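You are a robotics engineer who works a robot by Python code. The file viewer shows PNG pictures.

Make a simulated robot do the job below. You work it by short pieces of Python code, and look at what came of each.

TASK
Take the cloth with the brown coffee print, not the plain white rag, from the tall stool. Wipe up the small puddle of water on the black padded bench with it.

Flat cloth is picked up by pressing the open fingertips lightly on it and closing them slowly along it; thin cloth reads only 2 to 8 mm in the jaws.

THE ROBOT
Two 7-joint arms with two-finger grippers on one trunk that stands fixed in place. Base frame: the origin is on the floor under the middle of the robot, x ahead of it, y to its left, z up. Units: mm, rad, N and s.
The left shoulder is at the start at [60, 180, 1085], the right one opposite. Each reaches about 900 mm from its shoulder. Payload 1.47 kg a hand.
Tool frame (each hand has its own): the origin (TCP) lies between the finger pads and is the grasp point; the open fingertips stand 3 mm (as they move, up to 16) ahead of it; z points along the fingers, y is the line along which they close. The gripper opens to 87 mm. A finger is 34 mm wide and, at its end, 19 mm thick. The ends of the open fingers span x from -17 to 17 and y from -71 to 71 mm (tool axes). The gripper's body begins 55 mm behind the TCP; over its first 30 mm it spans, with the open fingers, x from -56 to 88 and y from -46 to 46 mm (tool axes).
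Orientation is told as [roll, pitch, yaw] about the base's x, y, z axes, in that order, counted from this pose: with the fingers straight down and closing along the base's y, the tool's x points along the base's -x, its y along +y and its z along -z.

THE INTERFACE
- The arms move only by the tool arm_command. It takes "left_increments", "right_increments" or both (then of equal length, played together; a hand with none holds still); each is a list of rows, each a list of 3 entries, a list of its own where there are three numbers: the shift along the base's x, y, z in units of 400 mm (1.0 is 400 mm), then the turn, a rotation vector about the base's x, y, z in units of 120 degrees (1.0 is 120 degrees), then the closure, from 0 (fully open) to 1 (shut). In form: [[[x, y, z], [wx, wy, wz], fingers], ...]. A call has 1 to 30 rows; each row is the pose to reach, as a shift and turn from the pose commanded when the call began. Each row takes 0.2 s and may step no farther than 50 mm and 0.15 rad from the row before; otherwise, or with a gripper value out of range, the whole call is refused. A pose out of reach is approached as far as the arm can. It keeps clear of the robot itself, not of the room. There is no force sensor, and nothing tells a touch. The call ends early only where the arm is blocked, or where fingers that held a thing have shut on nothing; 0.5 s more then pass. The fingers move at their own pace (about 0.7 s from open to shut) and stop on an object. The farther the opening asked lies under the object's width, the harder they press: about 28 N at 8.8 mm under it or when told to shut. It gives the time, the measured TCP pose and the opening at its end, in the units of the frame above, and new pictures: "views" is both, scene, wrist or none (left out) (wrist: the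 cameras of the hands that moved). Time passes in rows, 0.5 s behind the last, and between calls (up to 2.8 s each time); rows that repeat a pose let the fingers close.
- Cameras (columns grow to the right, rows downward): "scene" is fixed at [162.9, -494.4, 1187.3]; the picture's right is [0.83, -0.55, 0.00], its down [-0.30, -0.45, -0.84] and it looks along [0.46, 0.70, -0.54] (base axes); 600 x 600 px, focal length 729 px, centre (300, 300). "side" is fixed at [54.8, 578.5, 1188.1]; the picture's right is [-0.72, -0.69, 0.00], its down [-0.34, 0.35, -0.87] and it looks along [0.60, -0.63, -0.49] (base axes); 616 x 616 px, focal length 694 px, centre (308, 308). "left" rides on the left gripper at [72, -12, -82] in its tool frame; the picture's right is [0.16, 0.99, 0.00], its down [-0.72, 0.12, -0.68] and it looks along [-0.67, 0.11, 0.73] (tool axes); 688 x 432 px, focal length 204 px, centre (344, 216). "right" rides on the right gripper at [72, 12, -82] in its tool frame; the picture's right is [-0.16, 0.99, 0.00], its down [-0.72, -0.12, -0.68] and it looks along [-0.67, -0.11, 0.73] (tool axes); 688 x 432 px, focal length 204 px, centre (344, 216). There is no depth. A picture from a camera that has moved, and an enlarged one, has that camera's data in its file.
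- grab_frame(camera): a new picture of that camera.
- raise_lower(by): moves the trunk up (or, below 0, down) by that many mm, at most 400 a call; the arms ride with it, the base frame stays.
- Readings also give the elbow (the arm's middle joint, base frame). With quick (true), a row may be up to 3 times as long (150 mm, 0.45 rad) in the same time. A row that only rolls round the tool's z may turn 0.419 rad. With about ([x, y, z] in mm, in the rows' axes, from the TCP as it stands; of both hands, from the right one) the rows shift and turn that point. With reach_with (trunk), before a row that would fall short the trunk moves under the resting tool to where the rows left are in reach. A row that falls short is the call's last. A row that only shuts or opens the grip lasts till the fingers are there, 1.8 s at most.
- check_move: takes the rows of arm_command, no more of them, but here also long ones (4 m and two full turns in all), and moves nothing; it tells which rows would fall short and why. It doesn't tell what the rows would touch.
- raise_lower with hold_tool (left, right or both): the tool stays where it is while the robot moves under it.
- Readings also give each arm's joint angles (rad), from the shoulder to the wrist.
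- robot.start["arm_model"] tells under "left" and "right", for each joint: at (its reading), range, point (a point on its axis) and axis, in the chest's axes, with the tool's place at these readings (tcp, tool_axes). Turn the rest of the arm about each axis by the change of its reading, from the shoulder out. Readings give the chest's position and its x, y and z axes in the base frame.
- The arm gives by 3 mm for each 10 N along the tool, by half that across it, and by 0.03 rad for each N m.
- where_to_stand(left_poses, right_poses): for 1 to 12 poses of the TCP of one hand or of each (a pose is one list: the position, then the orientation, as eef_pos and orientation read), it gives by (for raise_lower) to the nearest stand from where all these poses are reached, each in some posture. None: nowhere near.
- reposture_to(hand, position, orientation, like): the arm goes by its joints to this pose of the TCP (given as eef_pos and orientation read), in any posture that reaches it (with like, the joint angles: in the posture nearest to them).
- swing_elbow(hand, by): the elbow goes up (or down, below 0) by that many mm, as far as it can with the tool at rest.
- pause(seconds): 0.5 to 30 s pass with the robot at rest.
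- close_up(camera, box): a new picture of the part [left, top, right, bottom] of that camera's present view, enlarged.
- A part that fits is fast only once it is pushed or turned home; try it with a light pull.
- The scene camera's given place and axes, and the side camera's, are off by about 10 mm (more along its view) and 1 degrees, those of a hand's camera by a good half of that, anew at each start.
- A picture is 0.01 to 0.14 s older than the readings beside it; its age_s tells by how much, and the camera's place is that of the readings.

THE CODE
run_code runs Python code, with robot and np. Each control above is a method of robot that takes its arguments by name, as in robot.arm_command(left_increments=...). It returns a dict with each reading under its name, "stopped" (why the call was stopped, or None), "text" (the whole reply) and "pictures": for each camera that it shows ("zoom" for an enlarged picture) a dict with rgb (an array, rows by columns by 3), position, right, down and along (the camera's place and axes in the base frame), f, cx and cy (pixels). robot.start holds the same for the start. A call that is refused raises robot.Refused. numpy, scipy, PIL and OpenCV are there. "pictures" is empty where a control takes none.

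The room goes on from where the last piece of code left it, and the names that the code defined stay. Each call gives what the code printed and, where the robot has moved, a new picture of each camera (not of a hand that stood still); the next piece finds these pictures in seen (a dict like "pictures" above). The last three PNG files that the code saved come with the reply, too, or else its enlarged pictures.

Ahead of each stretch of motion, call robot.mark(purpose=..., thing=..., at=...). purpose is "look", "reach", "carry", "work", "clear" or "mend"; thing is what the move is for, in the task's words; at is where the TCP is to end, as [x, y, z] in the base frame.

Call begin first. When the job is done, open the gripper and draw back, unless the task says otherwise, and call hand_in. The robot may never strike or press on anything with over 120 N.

Request:
begin()

```text
The code runs in /workdir/runs/start0.
clock: 0.0
left_eef_pos: [469.6, 305.3, 867.8]
left_orientation: [0.0, 0.001, 0.0]
left_gripper_width: 86.9
left_joint angles: [0.063, 0.574, -0.286, 2.046, -0.408, 0.468, 0.063]
left_elbow: [286.4, 304.1, 1343.2]
right_eef_pos: [581.5, -160.9, 938.9]
right_orientation: [0.001, 0.0, 0.0]
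right_gripper_width: 86.6
right_joint angles: [-0.07, 0.7, -0.005, 1.679, -0.471, 0.843, 0.396]
right_elbow: [326.9, -249.3, 1330.2]
trunk travel left (down, up): [-84.0, 146.0]
chest position: [30.4, -0.2, 1085.4]
chest axes: [[1.0, 0.0, 0.0], [0.0, 1.0, 0.0], [0.0, 0.0, 1.0]]
at 0 s; pictures: scene, right, left, side
```

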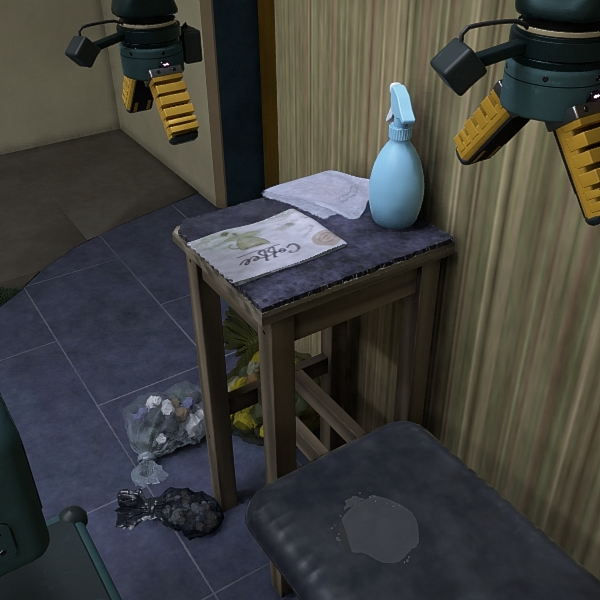

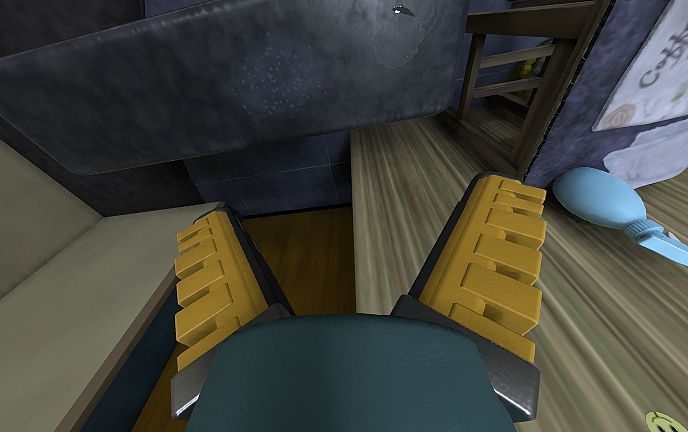

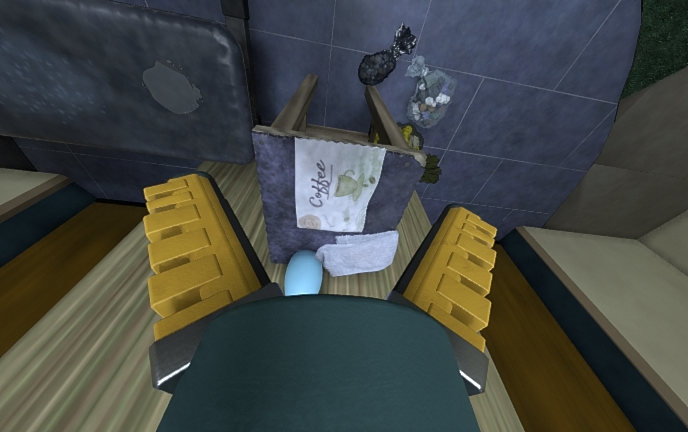

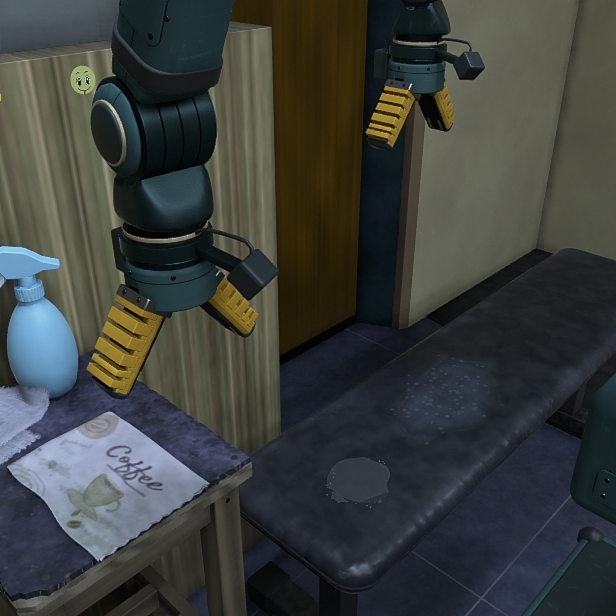

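```python
print(robot.start.keys())
print(robot.start['arm_model'])
P=robot.start['pictures']
for k,v in P.items(): print(k,{a:b for a,b in v.items() if a!='rgb'})
z1=robot.close_up(camera='side',box=[300,330,520,550])
z2=robot.close_up(camera='side',box=[0,380,260,616])
z3=robot.close_up(camera='scene',box=[160,150,380,330])
```

```text
dict_keys(['stopped', 'text', 'clock', 'left_eef_pos', 'left_orientation', 'left_gripper_width', 'left_joint angles', 'left_elbow', 'right_eef_pos', 'right_orientation', 'right_gripper_width', 'right_joint angles', 'right_elbow', 'trunk travel left (down, up)', 'chest position', 'chest axes', 'pictures', 'arm_model'])
{'left': {'at': [0.06266, 0.57509, -0.28588, 2.0464, -0.40858, 0.46775, 0.06283], 'range': [[-2.25147, 2.25147], [-1.46608, 2.05949], [-2.56563, 2.56563], [0.03491, 2.56563], [-2.86234, 2.86234], [-2.00713, 2.00713], [-3.00197, 3.00197]], 'point': [[30.0, 122.9, -155.6], [30.0, 179.7, 0.0], [89.3, 214.6, 84.8], [257.1, 301.1, 260.0], [337.1, 311.0, 179.6], [439.9, 304.5, -24.3], [439.9, 304.5, -94.3]], 'axis': [[0.0, 0.3429, 0.9394], [-0.0626, 0.9375, -0.3422], [-0.5428, -0.3197, -0.7766], [-0.2962, 0.9382, -0.1792], [-0.4501, 0.0283, 0.8925], [0.0629, 0.998, 0.0], [-0.0001, 0.0, 1.0]], 'slides': [False, False, False, False, False, False, False], 'tcp': [440.0, 304.5, -216.7], 'tool_axes': [[-1.0, 0.0001, -0.0001], [0.0001, 1.0, 0.0], [0.0001, 0.0, -1.0]]}, 'right': {'at': [-0.06999, 0.70023, -0.00524, 1.6797, -0.47124, 0.84299, 0.39671], 'range': [[-2.25147, 2.25147], [-1.46608, 2.05949], [-2.56563, 2.56563], [0.03491, 2.56563], [-2.86234, 2.86234], [-2.00713, 2.00713], [-3.00197, 3.00197]], 'point': [[30.0, -122.9, -155.6], [30.0, -179.7, 0.0], [100.2, -203.7, 80.1], [292.6, -249.7, 245.0], [393.8, -225.8, 198.5], [551.2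, -159.9, 46.5], [551.2, -159.9, -23.5]], 'axis': [[0.0, 0.3429, -0.9394], [-0.0699, 0.9371, 0.3421], [0.6428, -0.2199, 0.7338], [-0.0659, 0.9385, 0.339], [0.6888, 0.2886, -0.6651], [-0.3866, 0.9223, -0.0001], [0.0003, 0.0, -1.0]], 'slides': [False, False, False, False, False, False, False], 'tcp': [551.2, -159.9, -145.9], 'tool_axes': [[-1.0, -0.0001, -0.0003], [-0.0001, 1.0, 0.0], [0.0003, 0.0, -1.0]]}}
scene {'position': array([ 162.9, -494.4, 1187.3]), 'right': array([ 0.8332, -0.553 ,  0.    ]), 'down': array([-0.3  , -0.452, -0.84 ]), 'along': array([ 0.4645,  0.6999, -0.5425]), 'f': 729.3, 'cx': 300.0, 'cy': 300.0, 'age_s': 0.107}
right {'position': array([ 508. , -148.8, 1020. ]), 'right': array([0.1572, 0.9876, 0.0014]), 'down': array([ 0.7241, -0.1162,  0.6798]), 'along': array([ 0.6715, -0.1058, -0.7334]), 'f': 204.2, 'cx': 344.0, 'cy': 216.0, 'age_s': 0.034}
left {'position': array([400. , 293.7, 948.8]), 'right': array([-0.1596,  0.9872,  0.0012]), 'down': array([0.7235, 0.1161, 0.6805]), 'along': array([ 0.6717,  0.1094, -0.7327]), 'f': 204.2, 'cx': 344.0, 'cy': 216.0, 'age_s': 0.018}
side {'position': array([  54.8,  578.5, 1188.1]), 'right': array([-0.7215, -0.6924,  0.    ]), 'down': array([-0.3389,  0.3531, -0.872 ]), 'along': array([ 0.6038, -0.6292, -0.4894]), 'f': 694.4, 'cx': 308.0, 'cy': 308.0, 'age_s': 0.074}
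at 0 s; pictures: 002_zoom.png, 003_zoom.png, 004_zoom.png
```

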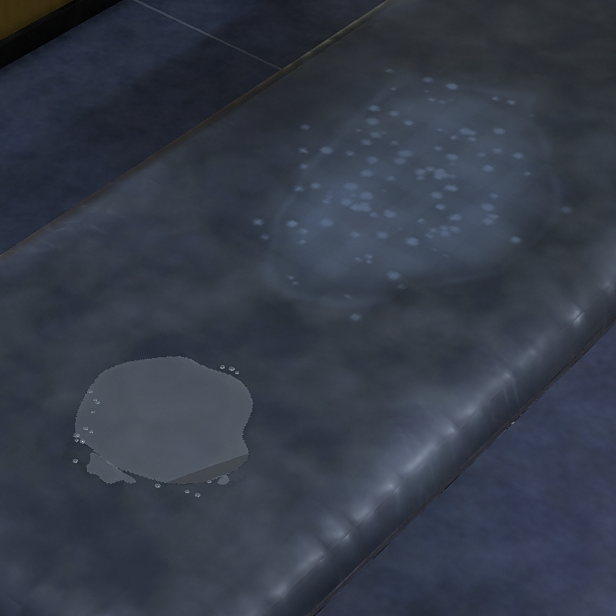

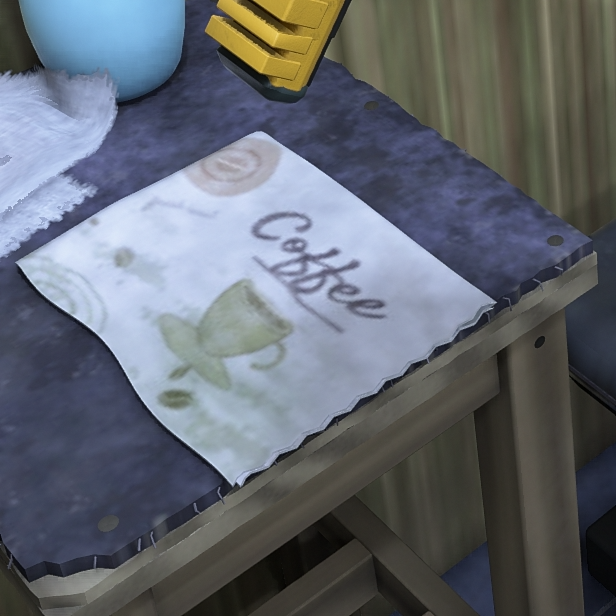

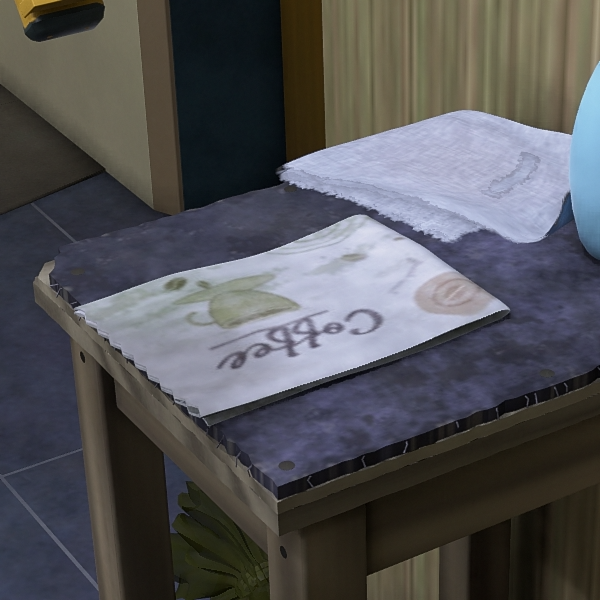

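```python
z4=robot.close_up(camera='scene',box=[300,450,450,600])
z5=robot.close_up(camera='left',box=[240,110,440,290])
z6=robot.close_up(camera='left',box=[110,30,270,170])
for z in (z1,z4,z5): print({a:(b if a!='rgb' else b.shape) for a,b in z['pictures']['zoom'].items()})
```

```text
{'position': array([  54.8,  578.5, 1188.1]), 'right': array([-0.7215, -0.6924,  0.    ]), 'down': array([-0.3389,  0.3531, -0.872 ]), 'along': array([ 0.6038, -0.6292, -0.4894]), 'f': 1944.2, 'cx': 22.4, 'cy': -61.6, 'age_s': 0.074, 'rgb': (616, 616, 3)}
{'position': array([ 162.9, -494.4, 1187.3]), 'right': array([ 0.8332, -0.553 ,  0.    ]), 'down': array([-0.3  , -0.452, -0.84 ]), 'along': array([ 0.4645,  0.6999, -0.5425]), 'f': 2917.2, 'cx': 0.0, 'cy': -600.0, 'age_s': 0.107, 'rgb': (600, 600, 3)}
{'position': array([400. , 293.7, 948.8]), 'right': array([-0.1596,  0.9872,  0.0012]), 'down': array([0.7235, 0.1161, 0.6805]), 'along': array([ 0.6717,  0.1094, -0.7327]), 'f': 490.1, 'cx': 353.6, 'cy': 254.4, 'age_s': 0.018, 'rgb': (432, 688, 3)}
at 0 s; pictures: 005_zoom.png, 006_zoom.png, 007_zoom.png
```

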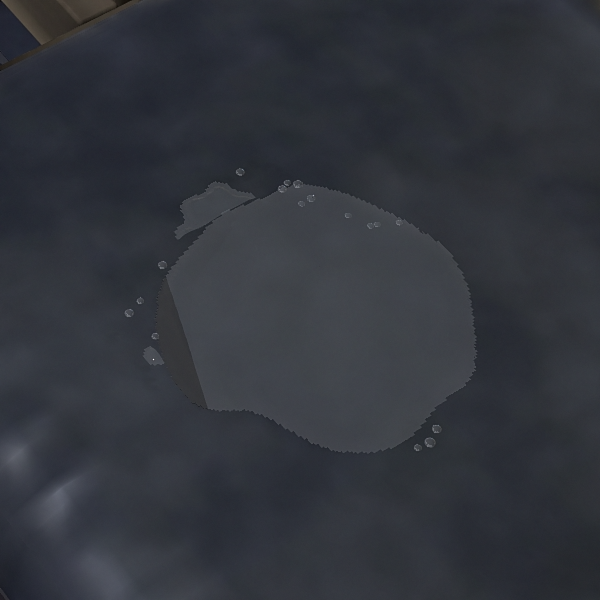

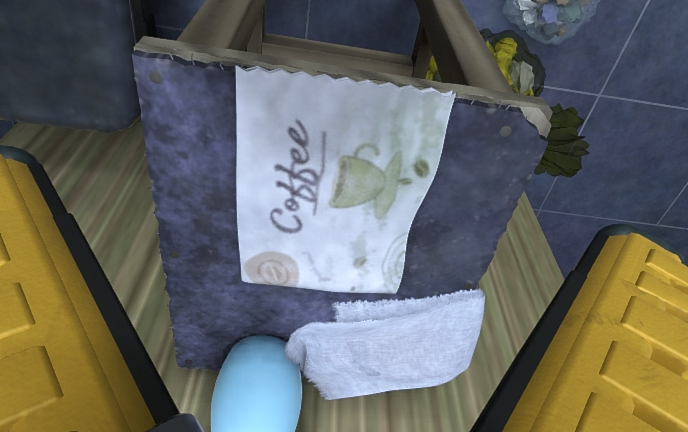

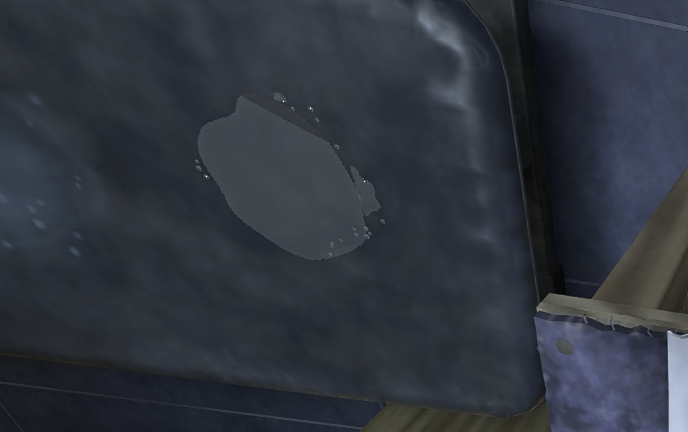

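```python
def Z(z): return z['pictures']['zoom']
def ray(c,u,v):
    d=np.array(c['along'])+np.array(c['right'])*(u-c['cx'])/c['f']+np.array(c['down'])*(v-c['cy'])/c['f']
    return np.array(c['position'],float),d/np.linalg.norm(d)
def tri(*obs):
    A=np.zeros((3,3));b=np.zeros(3);R=[]
    for c,u,v in obs:
        o,d=ray(c,u,v);M=np.eye(3)-np.outer(d,d);A+=M;b+=M@o;R.append((o,M))
    p=np.linalg.solve(A,b)
    return p.round(1),[round(float(np.linalg.norm(M@(p-o))),1) for o,M in R]
def onz(c,u,v,z):
    o,d=ray(c,u,v);return (o+d*(z-o[2])/d[2]).round(1)
def proj(c,p):
    q=np.array(p,float)-c['position'];w=q@c['along']
    return np.array([c['cx']+c['f']*(q@c['right'])/w,c['cy']+c['f']*(q@c['down'])/w])
sd,sc,lf=Z(z2),Z(z3),Z(z5)
feat={
'cloth near right':[(sd,496,305),(sc,202,417),(lf,236,67)],
'cloth near left':[(sd,236,485),(sc,75,309),(lf,455,93)],
'cloth far right':[(sd,259,131),(sc,510,309),(lf,242,281)],
'cloth far left':[(sd,17,263),(sc,361,214),(lf,397,293)],
'screw right':[(sd,555,240),(sc,286,465),(lf,155,76)],
'screw left':[(sd,108,523),(sc,77,272),(lf,505,131)],
'logo':[(sd,232,165),(sc,453,293),(lf,270,269)],
'bean':[(sd,175,399),(sc,175,284),(lf,421,167)],
}
for k,o in feat.items(): print(k,tri(*o),tri(o[0],o[1])[0],tri(o[0],o[2])[0],tri(o[1],o[2])[0])
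a,b,c=Z(z1),Z(z4),Z(z6)
f2={'drop1':[(a,75,461),(b,240,172),(c,383,221)],
'drop2':[(a,231,369),(b,430,442),(c,198,168)],
'drop3':[(a,198,495),(b,129,313),(c,310,108)],
'drop4':[(a,157,486),(b,162,265),(c,336,147)]}
for k,o in f2.items(): print(k,tri(*o),tri(o[0],o[1])[0],tri(o[0],o[2])[0],tri(o[1],o[2])[0])
```

```text
cloth near right (array([531.2, 245.9, 665.1]), [15.6, 21.9, 7.0]) [535.6 247.5 664.8] [533.8 239.4 639.9] [533.7 243.1 676.2]
cloth near left (array([528.5, 380.9, 663.1]), [15.5, 23.3, 9.1]) [533.5 384.3 663.3] [526.9 381.  643.1] [526.5 368.7 682.4]
cloth far right (array([723.2, 248.9, 661.5]), [14.0, 24.0, 10.2]) [727.5 249.9 664.5] [724.4 245.8 644.5] [725.4 247.4 668.9]
cloth far left (array([715.8, 384.4, 663.7]), [14.5, 25.3, 11.0]) [720.2 385.8 667.1] [713.3 384.  649.1] [716.3 380.6 673.1]
screw right (array([548.5, 195.2, 658.9]), [14.0, 21.4, 7.9]) [553.3 196.1 658.9] [550.7 187.3 635.8] [551.2 193.8 667.6]
screw left (array([551.4, 424.3, 658.9]), [15.0, 23.8, 10.4]) [556.4 428.3 660. ] [550.4 425.4 639. ] [546.2 406.9 681.4]
logo (array([703.5, 274.3, 664.9]), [13.6, 24.8, 12.0]) [709.  276.9 667.7] [710.7 269.8 641.5] [703.1 270.6 674.3]
bean (array([586.3, 374.2, 662.7]), [14.5, 24.1, 10.8]) [591.9 377.6 664. ] [586.2 373.9 642.9] [583.3 364.2 678.9]
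drop1 (array([573.1,  10.5, 454.9]), [15.5, 20.9, 5.8]) [577.1  10.9 453.7] [579.8 -10.6 417.5] [577.4  10.2 463.7]
drop2 (array([ 558. , -102.2,  454.5]), [15.1, 19.6, 4.8]) [ 561.4 -102.   453.2] [ 564.8 -129.9  417.2] [ 562.7 -101.8  462.3]
drop3 (array([510.9, -14.9, 455.1]), [15.6, 20.0, 4.8]) [514.4 -14.5 453.4] [513.9 -36.7 419.6] [516.  -14.8 463.8]
drop4 (array([530.5,  -5.7, 455. ]), [15.7, 20.0, 4.9]) [534.   -5.1 453.2] [535.6 -28.6 417. ] [535.2  -5.9 464. ]
at 0 s; pictures: none, as the robot has not moved
```

```python
z7=robot.close_up(camera='right',box=[340,0,460,80])
z8=robot.close_up(camera='right',box=[500,0,688,200])
z9=robot.close_up(camera='scene',box=[50,10,220,160])
```

```text
at 0 s; pictures: 008_zoom.png, 009_zoom.png, 010_zoom.png
```

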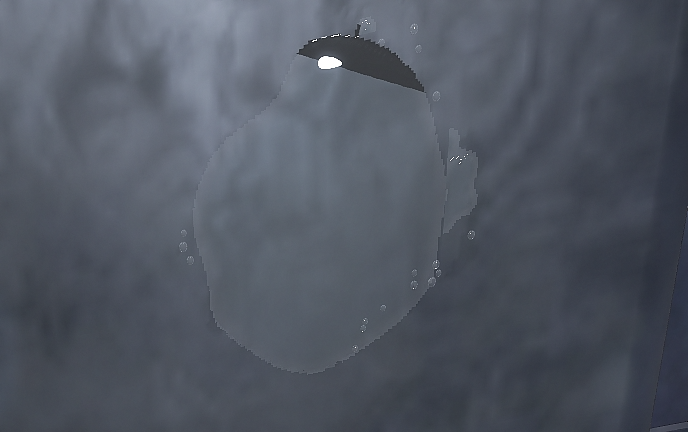

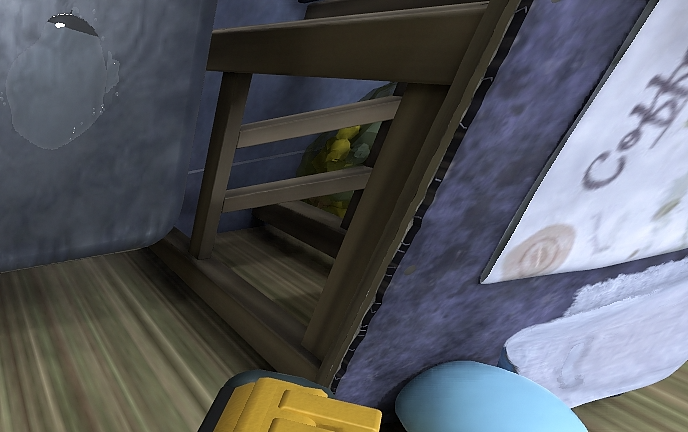

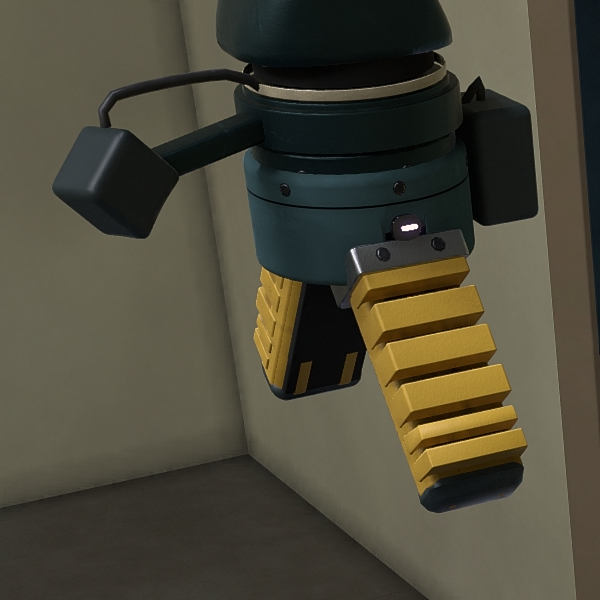

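```python
z10=robot.close_up(camera='side',box=[70,210,290,410])
z11=robot.close_up(camera='side',box=[350,20,500,170])
z12=robot.close_up(camera='scene',box=[410,20,600,240])
```

```text
at 0 s; pictures: 011_zoom.png, 012_zoom.png, 013_zoom.png
```

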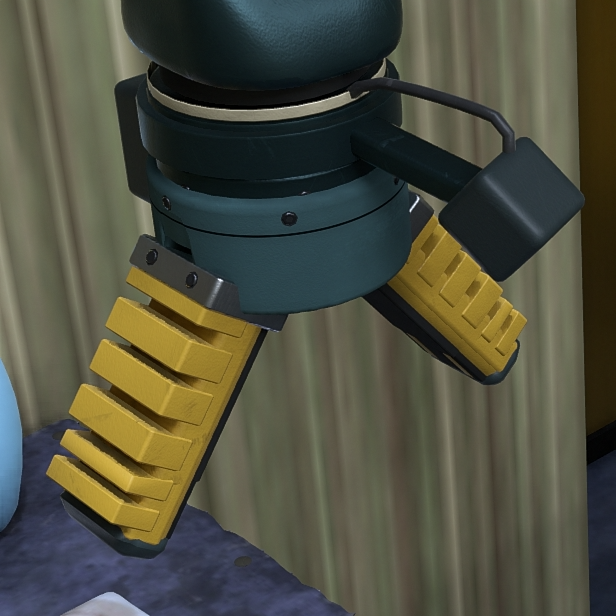

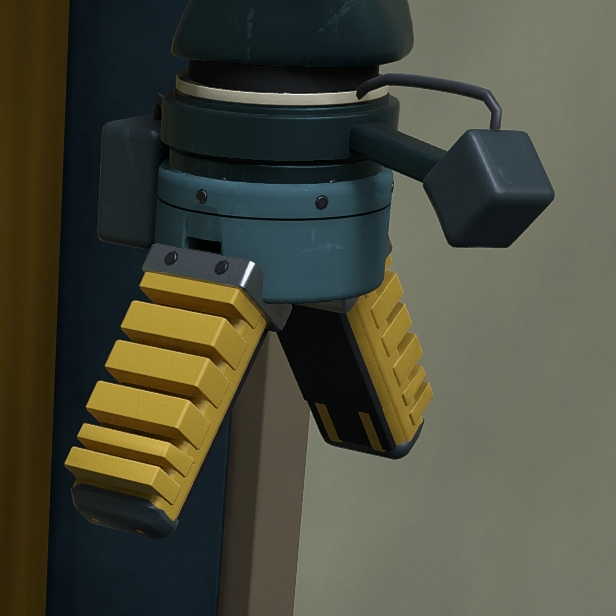

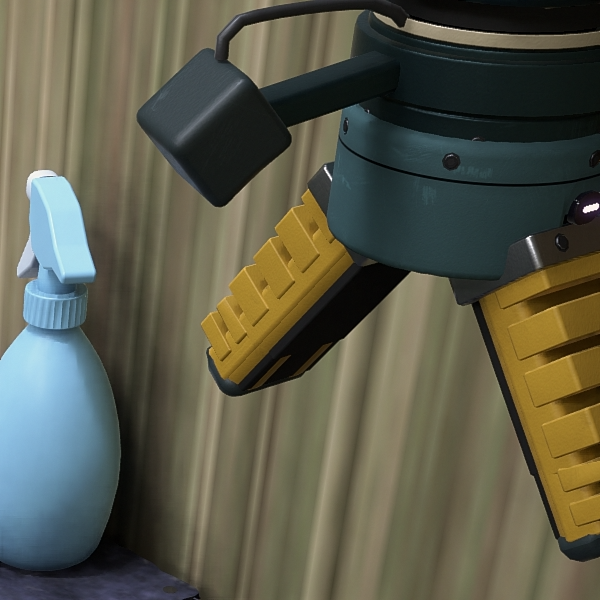

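```python
z13=robot.close_up(camera='left',box=[120,160,300,350])
z14=robot.close_up(camera='left',box=[380,180,520,360])
z15=robot.close_up(camera='right',box=[160,160,560,400])
```

```text
at 0 s; pictures: 014_zoom.png, 015_zoom.png, 016_zoom.png
```

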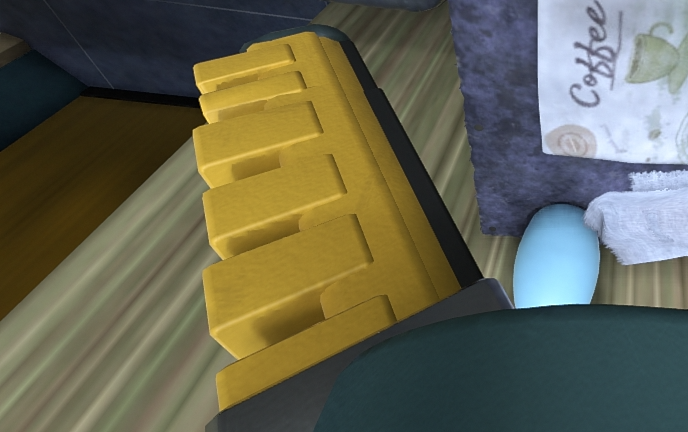

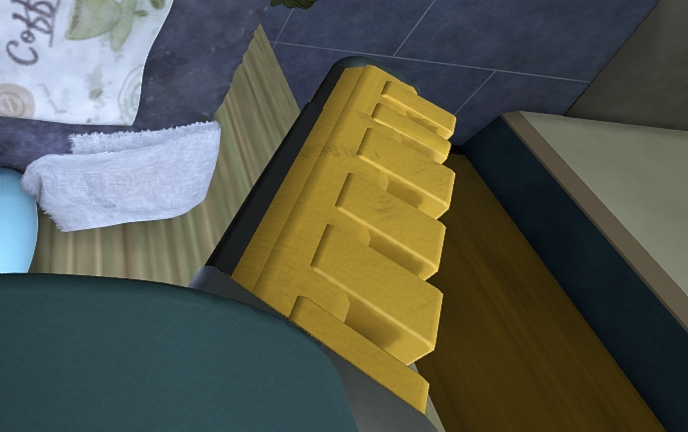

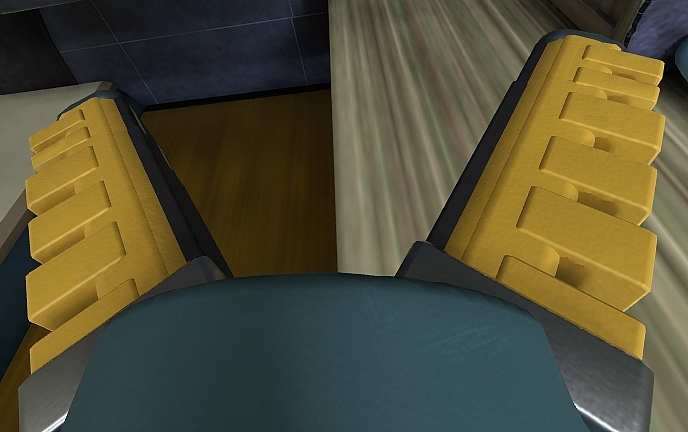

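```python
from scipy.optimize import least_squares
from scipy.spatial.transform import Rotation as Rot
R0=np.diag([-1.,1,-1])
def toolR(o): return Rot.from_euler('xyz',o).as_matrix()@R0
S=robot.start
pose0={'left':(np.array(S['left_eef_pos']),toolR(S['left_orientation'])),'right':(np.array(S['right_eef_pos']),toolR(S['right_orientation']))}
def mk(c,name,pose=None):
    d={k:v for k,v in c.items()}; d['name']=name; return d
C={'z1':mk(Z(z1),'side'),'z2':mk(Z(z2),'side'),'z3':mk(Z(z3),'scene'),'z4':mk(Z(z4),'scene'),'z5':mk(Z(z5),'left'),'z6':mk(Z(z6),'left'),'z7':mk(Z(z7),'right'),'z8':mk(Z(z8),'right'),'z9':mk(Z(z9),'scene'),'z10':mk(Z(z10),'side'),'z11':mk(Z(z11),'side'),'z12':mk(Z(z12),'scene'),'z13':mk(Z(z13),'left'),'z14':mk(Z(z14),'left'),'z15':mk(Z(z15),'right')}
W={
'cloth near right':[('z2',496,305),('z3',202,417),('z5',236,67)],
'cloth near left':[('z2',236,485),('z3',75,309),('z5',455,93)],
'cloth far right':[('z2',259,131),('z3',510,309),('z5',242,281),('z8',484,283)],
'cloth far left':[('z2',17,263),('z3',361,214),('z5',397,293)],
'screw right':[('z2',555,240),('z3',286,465),('z5',155,76)],
'screw left':[('z2',108,523),('z3',77,272),('z5',505,131)],
'logo':[('z2',232,165),('z3',453,293),('z5',270,269),('z8',538,254)],
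'bean':[('z2',175,399),('z3',175,284),('z5',421,167)],
'bean2':[('z2',123,258),('z3',353,257),('z5',359,262),('z8',667,208)],
'drop1':[('z1',75,461),('z4',240,172),('z6',383,221),('z7',471,235)],
'drop2':[('z1',231,369),('z4',430,442),('z6',198,168),('z7',183,246)],
'drop3':[('z1',198,495),('z4',129,313),('z6',310,108),('z7',414,29)],
'drop4':[('z1',157,486),('z4',162,265),('z6',336,147),('z7',436,96)]}
# gripper features: (cam,u,v,hand,sx,sy) base-signed
G={
'screw':[('z10',152,257,'left',1,1),('z10',191,279,'left',-1,1),('z11',171,258,'right',1,1),('z11',221,267,'right',-1,1),('z9',383,254,'left',-1,-1),('z9',438,243,'left',1,-1),('z12',561,241,'right',-1,-1)],
'r1T':[('z13',194,66,'left',-1,-1),('z14',456,117,'left',-1,1),('z15',29,137,'right',-1,-1),('z15',664,62,'right',-1,1),('z10',113,522,'left',-1,1),('z10',46,474,'left',1,1),('z11',64,463,'right',1,1),('z11',152,484,'right',-1,1),('z9',432,467,'left',-1,-1),('z9',526,446,'left',1,-1)],
'r1B':[('z13',198,83,'left',-1,-1),('z14',453,131,'left',-1,1),('z15',32,149,'right',-1,-1),('z15',662,77,'right',-1,1),('z10',122,501,'left',-1,1),('z10',53,455,'left',1,1),('z11',72,447,'right',1,1),('z11',160,468,'right',-1,1),('z9',426,449,'left',-1,-1),('z9',521,428,'left',1,-1)],
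'r3B':[('z13',199,165,'left',-1,-1),('z14',450,205,'left',-1,1),('z15',28,207,'right',-1,-1),('z15',661,147,'right',-1,1),('z10',152,425,'left',-1,1),('z10',82,383,'left',1,1),('z11',97,381,'right',1,1),('z11',185,399,'right',-1,1),('z9',401,383,'left',-1,-1),('z9',503,364,'left',1,-1)],
'r5B':[('z13',211,332,'left',-1,-1),('z14',434,349,'left',-1,1),('z15',28,319,'right',-1,-1),('z15',650,289,'right',-1,1),('z10',187,333,'left',-1,1),('z10',119,297,'left',1,1),('z11',131,301,'right',1,1),('z11',219,318,'right',-1,1),('z9',373,303,'left',-1,-1),('z9',475,285,'left',1,-1)],
}
names=['scene','side','left','right']
def corr(c,x):
    i=names.index(c['name']);t=x[6*i:6*i+3];w=x[6*i+3:6*i+6]
    A=np.array([c['right'],c['down'],c['along']]).T
    A2=A@Rot.from_rotvec(w).as_matrix()
    d=dict(c);d['position']=np.array(c['position'])+A@t;d['right'],d['down'],d['along']=A2.T
    return d
def solve(W,G,verbose=True):
    wk=list(W);gk=list(G)
    x0=np.concatenate([np.zeros(24)]+[tri(*[(C[c],u,v) for c,u,v in W[k]])[0] for k in wk]+[[17,60,25] for k in gk])
    def res(x):
        r=[]
        CC={k:corr(c,x) for k,c in C.items()}
        for j,k in enumerate(wk):
            p=x[24+3*j:27+3*j]
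            for c,u,v in W[k]:
                s=max(1.5,0.6*CC[c]['f']/np.linalg.norm(x0[24+3*j:27+3*j]-C[c]['position']))
                r+=list((proj(CC[c],p)-[u,v])/s)
        o=24+3*len(wk)
        for j,k in enumerate(gk):
            g=x[o+3*j:o+3*j+3]
            for c,u,v,h,sx,sy in G[k]:
                P_,R_=pose0[h]
                p=P_+R_@R0@(g*[sx,sy,1])
                s=max(2.5,0.8*CC[c]['f']/np.linalg.norm(P_-C[c]['position']))
                r+=list((proj(CC[c],p)-[u,v])/s)
        for i in range(4):
            sc_=1 if i<2 else .55
            r+=list(x[6*i:6*i+3]/(np.array([7,7,12])*sc_))+list(x[6*i+3:6*i+6]/(0.0125*sc_))
        return np.array(r)
    s=least_squares(res,x0,loss='soft_l1',f_scale=2,x_scale='jac')
    x=s.x
    cov=np.linalg.inv(s.jac.T@s.jac);sg=np.sqrt(np.diag(cov))
    if verbose:
        print('rms',np.sqrt(np.mean(s.fun**2)),'max',np.abs(s.fun).max())
        for i,n in enumerate(names): print(n,x[6*i:6*i+3].round(1),np.degrees(x[6*i+3:6*i+6]).round(2))
        for j,k in enumerate(wk+gk): print(k,x[24+3*j:27+3*j].round(1),sg[24+3*j:27+3*j].round(1))
    return x
X=solve(W,G)
```

```text
rms 0.4792734255371584 max 1.8388704865726506
scene [-6.9  8.3 -0.1] [-0.96 -0.8  -0.02]
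side [-4.   1.8 -0.7] [0.27 0.04 0.12]
left [ 5.3  0.8 -5. ] [-0.03  0.19  0.28]
right [-1.3  1.5  2. ] [-0.34 -0.6   0.04]
cloth near right [525.2 248.8 655.4] [1.1 0.7 3.4]
cloth near left [521.8 385.9 653.5] [1.1 0.9 3.5]
cloth far right [714.7 253.1 655.9] [1.4 1.  3.7]
cloth far left [706.4 388.4 658.1] [1.6 1.2 3.8]
screw right [542.6 197.4 649.8] [1.1 0.7 3.4]
screw left [544.3 429.7 650.1] [1.2 1.1 3.5]
logo [696.5 279.  658.2] [1.4 1.  3.6]
bean [579.6 379.3 654.3] [1.2 1.  3.6]
bean2 [677.3 350.7 654.8] [1.4 1.1 3.7]
drop1 [567.3  10.  444.3] [1.8 0.9 3.7]
drop2 [ 551.9 -103.5  445.1] [1.8 0.9 3.7]
drop3 [504.8 -16.1 444.3] [1.8 0.8 3.6]
drop4 [524.3  -6.7 444.2] [1.8 0.8 3.7]
screw [ 9.3 37.  75.6] [0.4 0.8 3.1]
r1T [16.4 74.7 20.1] [0.3 0.6 3.1]
r1B [16.5 71.3 24.6] [0.3 0.6 3.1]
r3B [17.1 59.6 42.2] [0.3 0.6 3.1]
r5B [16.7 45.  63.5] [0.4 0.6 3.1]
at 0 s; pictures: none, as the robot has not moved
```

```python
import cv2
from PIL import Image
CC={k:corr(c,X) for k,c in C.items()}
Pl,Pr=pose0['left'][0],pose0['right'][0]
def onplane(c,u,v,ax,val):
    o,d=ray(c,u,v);return (o+d*(val-o[ax])/d[ax])
# finger outline on its -x side
for nm,c,Pq,pts in [('z10',CC['z10'],Pl,[(150,558),(164,548),(135,556),(490,385),(505,375)]),('z11',CC['z11'],Pr,[(160,539),(176,528),(400,459)]),('z9',CC['z9'],Pl,[(437,513),(420,498),(285,400)]),('z12',CC['z12'],Pr,[(233,396),(575,562)])]:
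    print(nm,[(onplane(c,u,v,0,Pq[0]-14)-Pq).round(1).tolist() for u,v in pts])
def ortho(c,z,xr,yr,s=2.0,grid=50):
    xs=np.arange(xr[1],xr[0],-1/s);ys=np.arange(yr[1],yr[0],-1/s)
    XX,YY=np.meshgrid(xs,ys,indexing='ij')
    q=np.stack([XX,YY,np.full_like(XX,z)],-1)-c['position'];w=q@c['along']
    u=c['cx']+c['f']*(q@c['right'])/w-.5;v=c['cy']+c['f']*(q@c['down'])/w-.5
    im=cv2.remap(np.ascontiguousarray(c['rgb']),u.astype('f4'),v.astype('f4'),cv2.INTER_LINEAR)
    if grid:
        for x in range(int(np.ceil(xr[0]/grid)*grid),xr[1],grid):
            r=int((xr[1]-x)*s);im[min(r,im.shape[0]-1),::4]=(255,255,0);cv2.putText(im,str(x),(2,r-2),0,.4,(255,255,0))
        for y in range(int(np.ceil(yr[0]/grid)*grid),yr[1],grid):
            r=int((yr[1]-y)*s);im[::4,min(r,im.shape[1]-1)]=(255,255,0);cv2.putText(im,str(y),(r+2,12),0,.4,(255,255,0))
    return im
F={k:corr(mk(v,k),X) for k,v in P.items()}
Image.fromarray(np.hstack([ortho(CC['z5'],654,(480,900),(140,500),1.6),ortho(F['scene'],654,(480,900),(140,500),1.6)])).save('stool.png')
Image.fromarray(np.vstack([ortho(F['side'],444,(380,780),(-450,200),1.2),ortho(F['left'],444,(380,780),(-450,200),1.2)])).save('bench.png')
Image.fromarray(ortho(CC['z4'],444.4,(470,650),(-140,40),4,20)).save('puddle.png')
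```

```text
z10 [[-14.0, 64.3, 1.3], [-14.0, 59.7, 2.2], [-14.0, 68.5, 4.2], [-14.0, -59.6, 1.6], [-14.0, -65.9, 2.5]]
z11 [[-14.0, 65.1, 1.2], [-14.0, 57.5, 2.9], [-14.0, -62.7, 0.7]]
z9 [[-14.0, -69.1, 2.3], [-14.0, -56.4, 3.1], [-14.0, 58.1, 2.0]]
z12 [[-14.0, 60.0, 1.1], [-14.0, -64.4, 0.4]]
at 0 s; pictures: stool.png, bench.png, puddle.png
```

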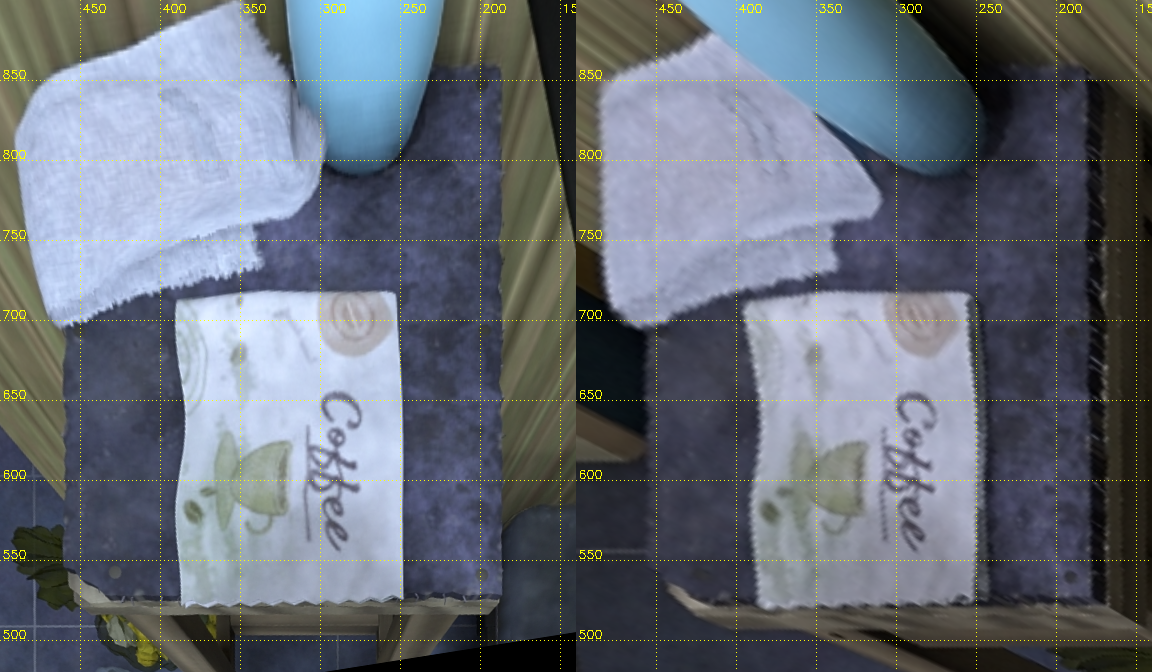

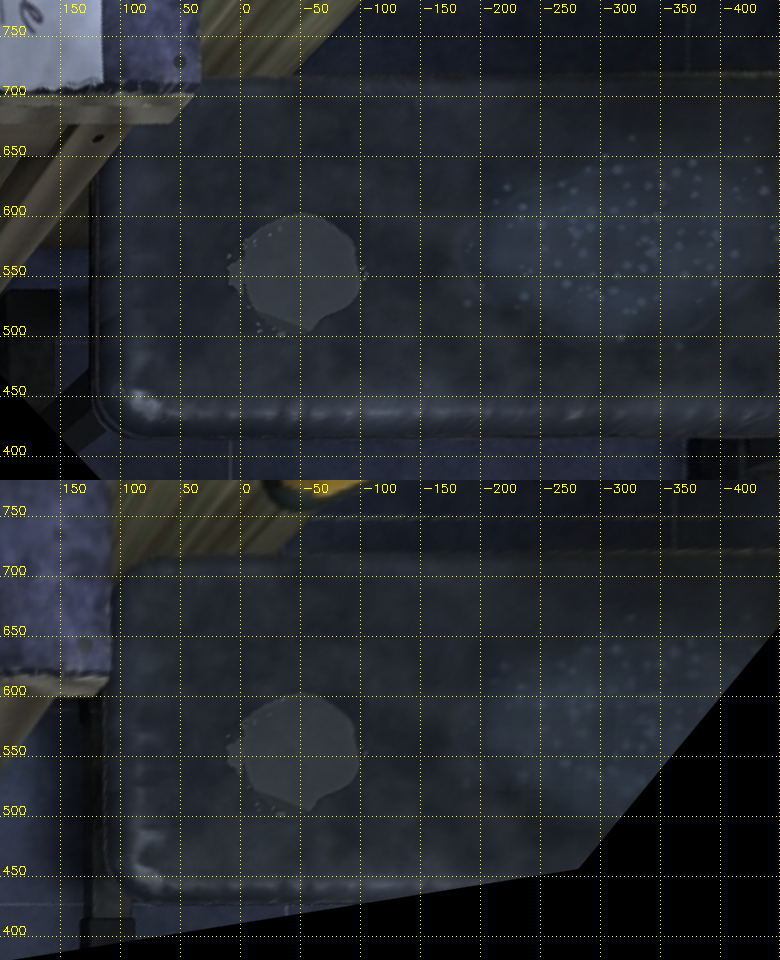

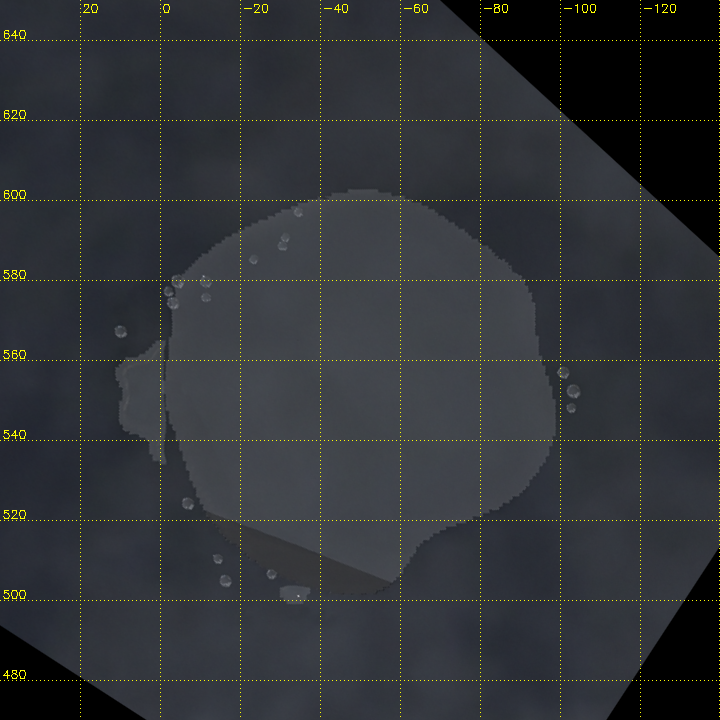

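```python
def ori(yaw,tilt=0,az=0):
    # yaw deg, then fingers leaned outward by tilt toward azimuth az
    a=np.radians(az)
    ax=np.array([np.sin(a),-np.cos(a),0])
    return Rot.from_rotvec(ax*np.radians(tilt))*Rot.from_euler('z',yaw,degrees=True)
print(ori(90,15,0).as_matrix()@R0)
for yaw,az in((90,0),(65,-25),(-90,0)):
  for t in (0,10,15,20):
    e=list(ori(yaw,t,az).as_euler('xyz'))
    poses=[[619,318,655,0,0,np.sign(yaw)*np.pi/2]]+[[551+65*np.cos(a),-47+65*np.sin(a),455]+e for a in np.radians([-25,20,-70,90,155,-115])]
    r=robot.where_to_stand(left_poses=[[float(q) for q in p] for p in poses])
    print(yaw,t,r['text'])
```

```text
[[-1.66533454e-16 -9.65925826e-01  2.58819045e-01]
 [-1.00000000e+00  1.66533454e-16  0.00000000e+00]
 [-2.77555756e-17 -2.58819045e-01 -9.65925826e-01]]
90 0 by: None
90 10 by: None
90 15 by: None
90 20 by: None
65 0 by: None
65 10 by: None
65 15 by: None
65 20 by: None
-90 0 by: None
-90 10 by: None
-90 15 by: None
-90 20 by: None
at 0 s; pictures: scene, side
```

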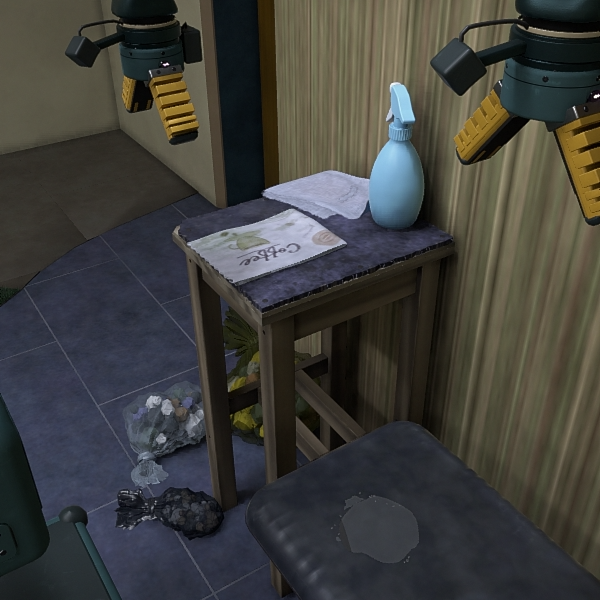

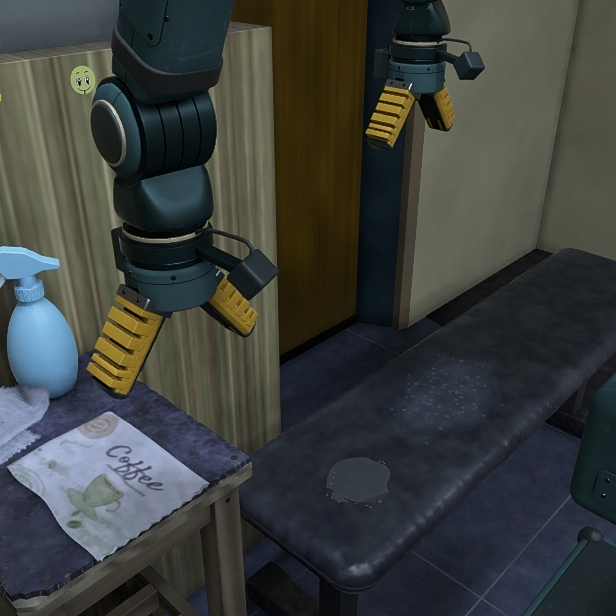

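```python
AM=S['arm_model']
def fk(h,q,pts=False):
    m=AM[h];R=np.eye(3);t=np.zeros(3);PP=[]
    for i in range(7):
        p=np.array(m['point'][i]);a=np.array(m['axis'][i]);a=a/np.linalg.norm(a)
        PP.append(R@p+t)
        Ri=Rot.from_rotvec(a*(q[i]-m['at'][i])).as_matrix()
        t=t+R@(p-Ri@p);R=R@Ri
    out=(R@np.array(m['tcp'])+t,R@np.array(m['tool_axes']).T)
    return out+(PP,) if pts else out
def ik(h,p,Rr,chest,q0=None,w=0.5):
    m=AM[h];lo,hi=np.array(m['range']).T
    q0=np.array(m['at']) if q0 is None else np.clip(q0,lo+1e-3,hi-1e-3)
    Rt=Rr.as_matrix()@R0
    def f(q):
        a,b=fk(h,q);return np.concatenate([a+chest-p,300*Rot.from_matrix(b@Rt.T).as_rotvec(),w*(q-q0)])
    s=least_squares(f,q0,bounds=(lo,hi));return s.x,np.linalg.norm(s.fun[:6])
ch=np.array([30.4,0,1001.4])
def wts(h,p,Rr): return robot.where_to_stand(**{h+'_poses':[[float(v) for v in list(p)+list(Rr.as_euler('xyz'))]]})['text']
for h,p,o in [('left',(619,318,655),(90,0,0)),('left',(619,318,655),(0,0,0)),('left',(551,-47,455),(90,0,0)),('left',(551,-47,455),(65,15,-25)),('left',(551,-47,455),(65,30,-25)),('left',(600,-70,455),(65,15,-25)),('left',(600,-70,455),(65,30,-25)),('left',(500,-70,455),(65,30,-25)),('left',(551,-105,455),(65,30,-25)),('right',(551,-47,455),(0,0,0)),('right',(610,-30,455),(0,0,0)),('right',(590,300,655),(40,25,40))]:
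    q,e=ik(h,np.array(p),ori(*o),ch)
    print(h,p,o,wts(h,p,ori(*o)),q.round(2),round(e,1),(fk(h,q,True)[2][3]+ch).round())
```

```text
left (619, 318, 655) (90, 0, 0) by: 0.0 [ 0.04  1.15 -0.47  1.34  0.14  0.61  1.23] 0.0 [ 406.  249. 1100.]
left (619, 318, 655) (0, 0, 0) by: 0.0 [ 0.22  1.1  -0.16  1.34 -0.33  0.63 -0.03] 0.0 [ 392.  300. 1098.]
left (551, -47, 455) (90, 0, 0) by: None [-0.45  1.83 -0.45  1.03  0.3   0.47  1.82] 0.0 [376.   9. 931.]
left (551, -47, 455) (65, 15, -25) by: 0.0 [-0.08  1.71  0.1   1.27  1.39 -0.35 -0.27] 0.0 [415. 120. 932.]
left (551, -47, 455) (65, 30, -25) by: 0.0 [-0.05  1.71  0.06  1.4   0.4  -0.47  0.68] 0.0 [415. 130. 927.]
left (600, -70, 455) (65, 15, -25) by: None [-0.42  1.84 -0.41  0.98  0.33  0.22  1.33] 0.0 [378.  17. 921.]
left (600, -70, 455) (65, 30, -25) by: None [-0.18  1.77 -0.05  1.16  0.55 -0.27  0.68] 0.0 [405.  86. 920.]
left (500, -70, 455) (65, 30, -25) by: 0.0 [-0.07  1.72  0.11  1.52  0.39 -0.62  0.7 ] 0.0 [413. 121. 924.]
left (551, -105, 455) (65, 30, -25) by: 0.0 [-0.21  1.77  0.04  1.29  0.57 -0.43  0.66] 0.0 [402.  74. 924.]
right (551, -47, 455) (0, 0, 0) by: None [-0.13  1.66 -0.17  1.21 -0.5   0.37  0.62] 0.0 [ 418. -119.  950.]
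right (610, -30, 455) (0, 0, 0) by: None [-0.07  1.78 -0.07  0.83 -0.51  0.62  0.51] 0.0 [ 408. -122.  902.]
right (590, 300, 655) (40, 25, 40) by: None [-0.63  1.6   0.01  0.96 -0.65  0.42  0.44] 0.0 [ 354.   37. 1029.]
at 0 s; pictures: scene, side
```

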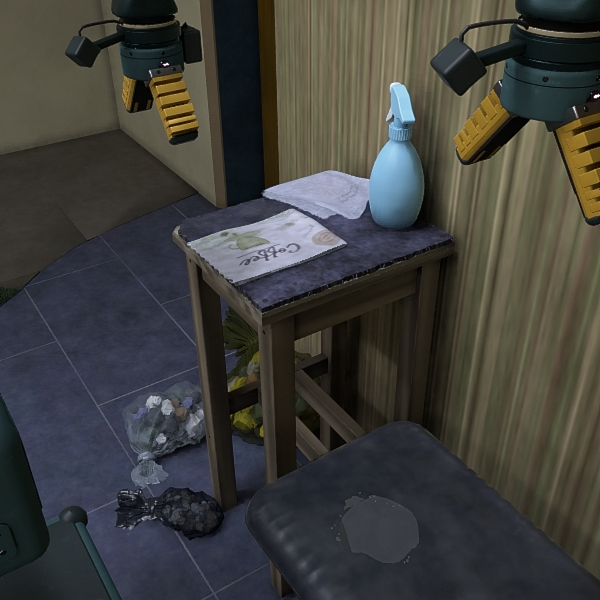

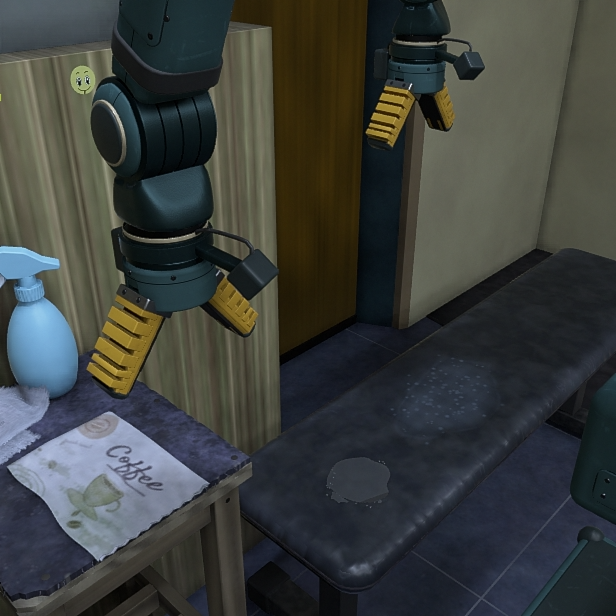

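```python
cmd={'p':np.array([470.2,304.6,868.4]),'R':Rot.identity(),'g':0.0}
def rows_of(path):
    out=[]
    for p,Rr,g in path:
        out.append([[float(v) for v in (np.array(p)-cmd['p'])/400],[float(v) for v in (Rr*cmd['R'].inv()).as_rotvec()/np.radians(120)],float(g)])
    return out
for tgt,o in [((551,-47,455),(90,0,0)),((600,-70,455),(65,15,-25)),((600,-70,455+80),(65,15,-25)),((610,-75,455+80),(65,5,-25))]:
    r=robot.check_move(left_increments=rows_of([((619,318,655+80),ori(90),0),((560,100,800),ori(80),1),(tgt,ori(*o),1)]))
    print(r['text']);print()
```

```text
left hand would fall short: row 3 (row 3: joint 2 at its end (1 is at the shoulder); short by 7.0 mm and 0.0 rad; the last pose is in reach with the trunk moved by -50.0 mm; with reach_with the robot looks for a place from which the rows are in reach)

left hand would fall short: row 3 (row 3: joint 2 at its end (1 is at the shoulder); short by 18.0 mm and 0.017 rad; the last pose is in reach with the trunk moved by -50.0 mm; with reach_with the robot looks for a place from which the rows are in reach)

every row is in reach

every row is in reach
at 0 s; pictures: scene, side
```

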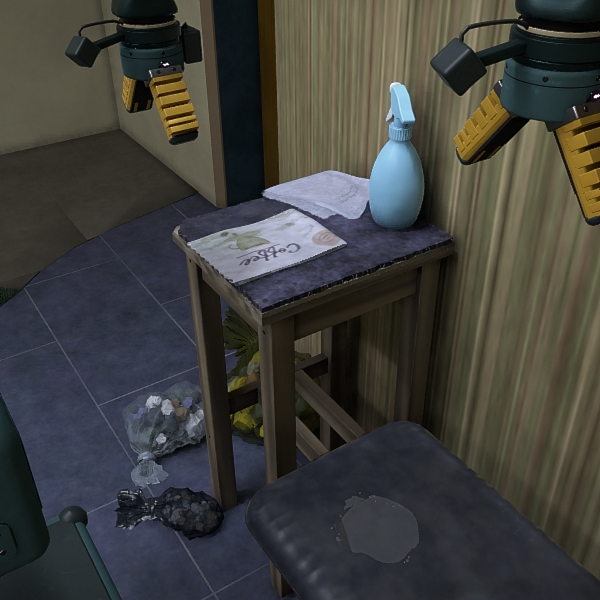

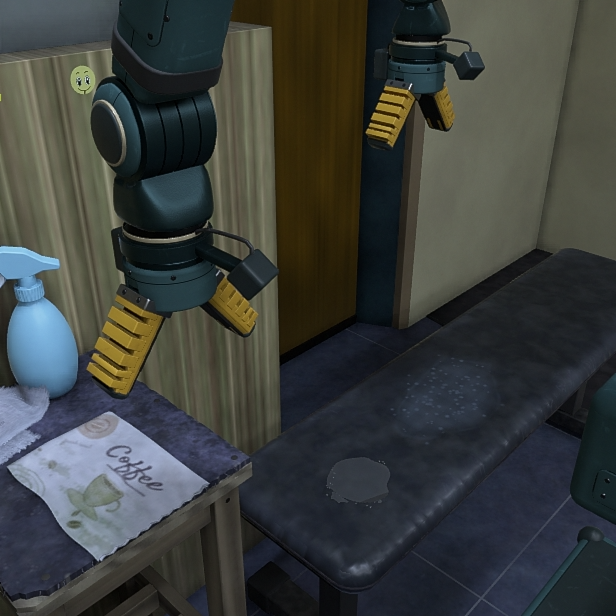

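```python
def show(r):
    print({k:r[k] for k in ('stopped','clock','left_eef_pos','left_orientation','left_gripper_width','left_joint angles','left_elbow','right_eef_pos','chest position') if k in r}); print('cmd',cmd['p'].round(1),cmd['R'].as_euler('xyz').round(3),cmd['g'])
def go(path,views='none'):
    kw={} if views=='none' else {'views':views}
    r=robot.arm_command(left_increments=rows_of(path),**kw)
    cmd['p'],cmd['R'],cmd['g']=np.array(path[-1][0],float),path[-1][1],path[-1][2]
    show(r);return r
def ease(n,a=0.25):
    t=np.linspace(0,1,n+1)[1:];v=1/(1-a)
    return np.where(t<a,v*t*t/(2*a),np.where(t>1-a,1-v*(1-t)**2/(2*a),v*(t-a/2)))
def bez(Pts,s):
    Pts=[np.array(p,float) for p in Pts]
    while len(Pts)>1: Pts=[a*(1-s)+b*s for a,b in zip(Pts[:-1],Pts[1:])]
    return Pts[0]
def slerp(A,B,s): return Rot.from_rotvec((B*A.inv()).as_rotvec()*s)*A
robot.mark(purpose='reach',thing='cloth with the brown coffee print',at=[619,318,657])
r=robot.raise_lower(by=-80)
dch=np.array(r['chest position'])-np.array(S['chest position']);print(dch)
cmd['p']=cmd['p']+dch
show(r)
if np.linalg.norm(cmd['p']-r['left_eef_pos'])<4 and not r['stopped']:
    p0=cmd['p'].copy();Ra=cmd['R']
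    path=[(bez([p0,(610,317,785),(619,318,695)],s),slerp(Ra,ori(90),s),0.12*s) for s in ease(15)]
    r=go(path)
```

```text
[ -0.2   0.6 -79.5]
{'stopped': None, 'clock': 1.5, 'left_eef_pos': [468.6, 304.5, 789.2], 'left_orientation': [0.0, 0.001, 0.0], 'left_gripper_width': 86.9, 'left_joint angles': [0.063, 0.574, -0.286, 2.047, -0.408, 0.466, 0.063], 'left_elbow': [286.3, 302.3, 1265.9], 'right_eef_pos': [580.4, -159.2, 860.6], 'chest position': [30.2, 0.4, 1005.9]}
cmd [470.  305.2 788.9] [0. 0. 0.] 0.0
{'stopped': None, 'clock': 4.8, 'left_eef_pos': [619.0, 316.7, 693.5], 'left_orientation': [0.004, -0.001, 1.572], 'left_gripper_width': 77.4, 'left_joint angles': [-0.017, 1.094, -0.52, 1.381, 0.188, 0.656, 1.204], 'left_elbow': [399.4, 239.8, 1132.4], 'right_eef_pos': [581.6, -160.0, 859.4], 'chest position': [30.2, 0.4, 1005.8]}
cmd [619. 318. 695.] [0.    0.    1.571] 0.12
at 5 s; pictures: scene, right, left, side
```

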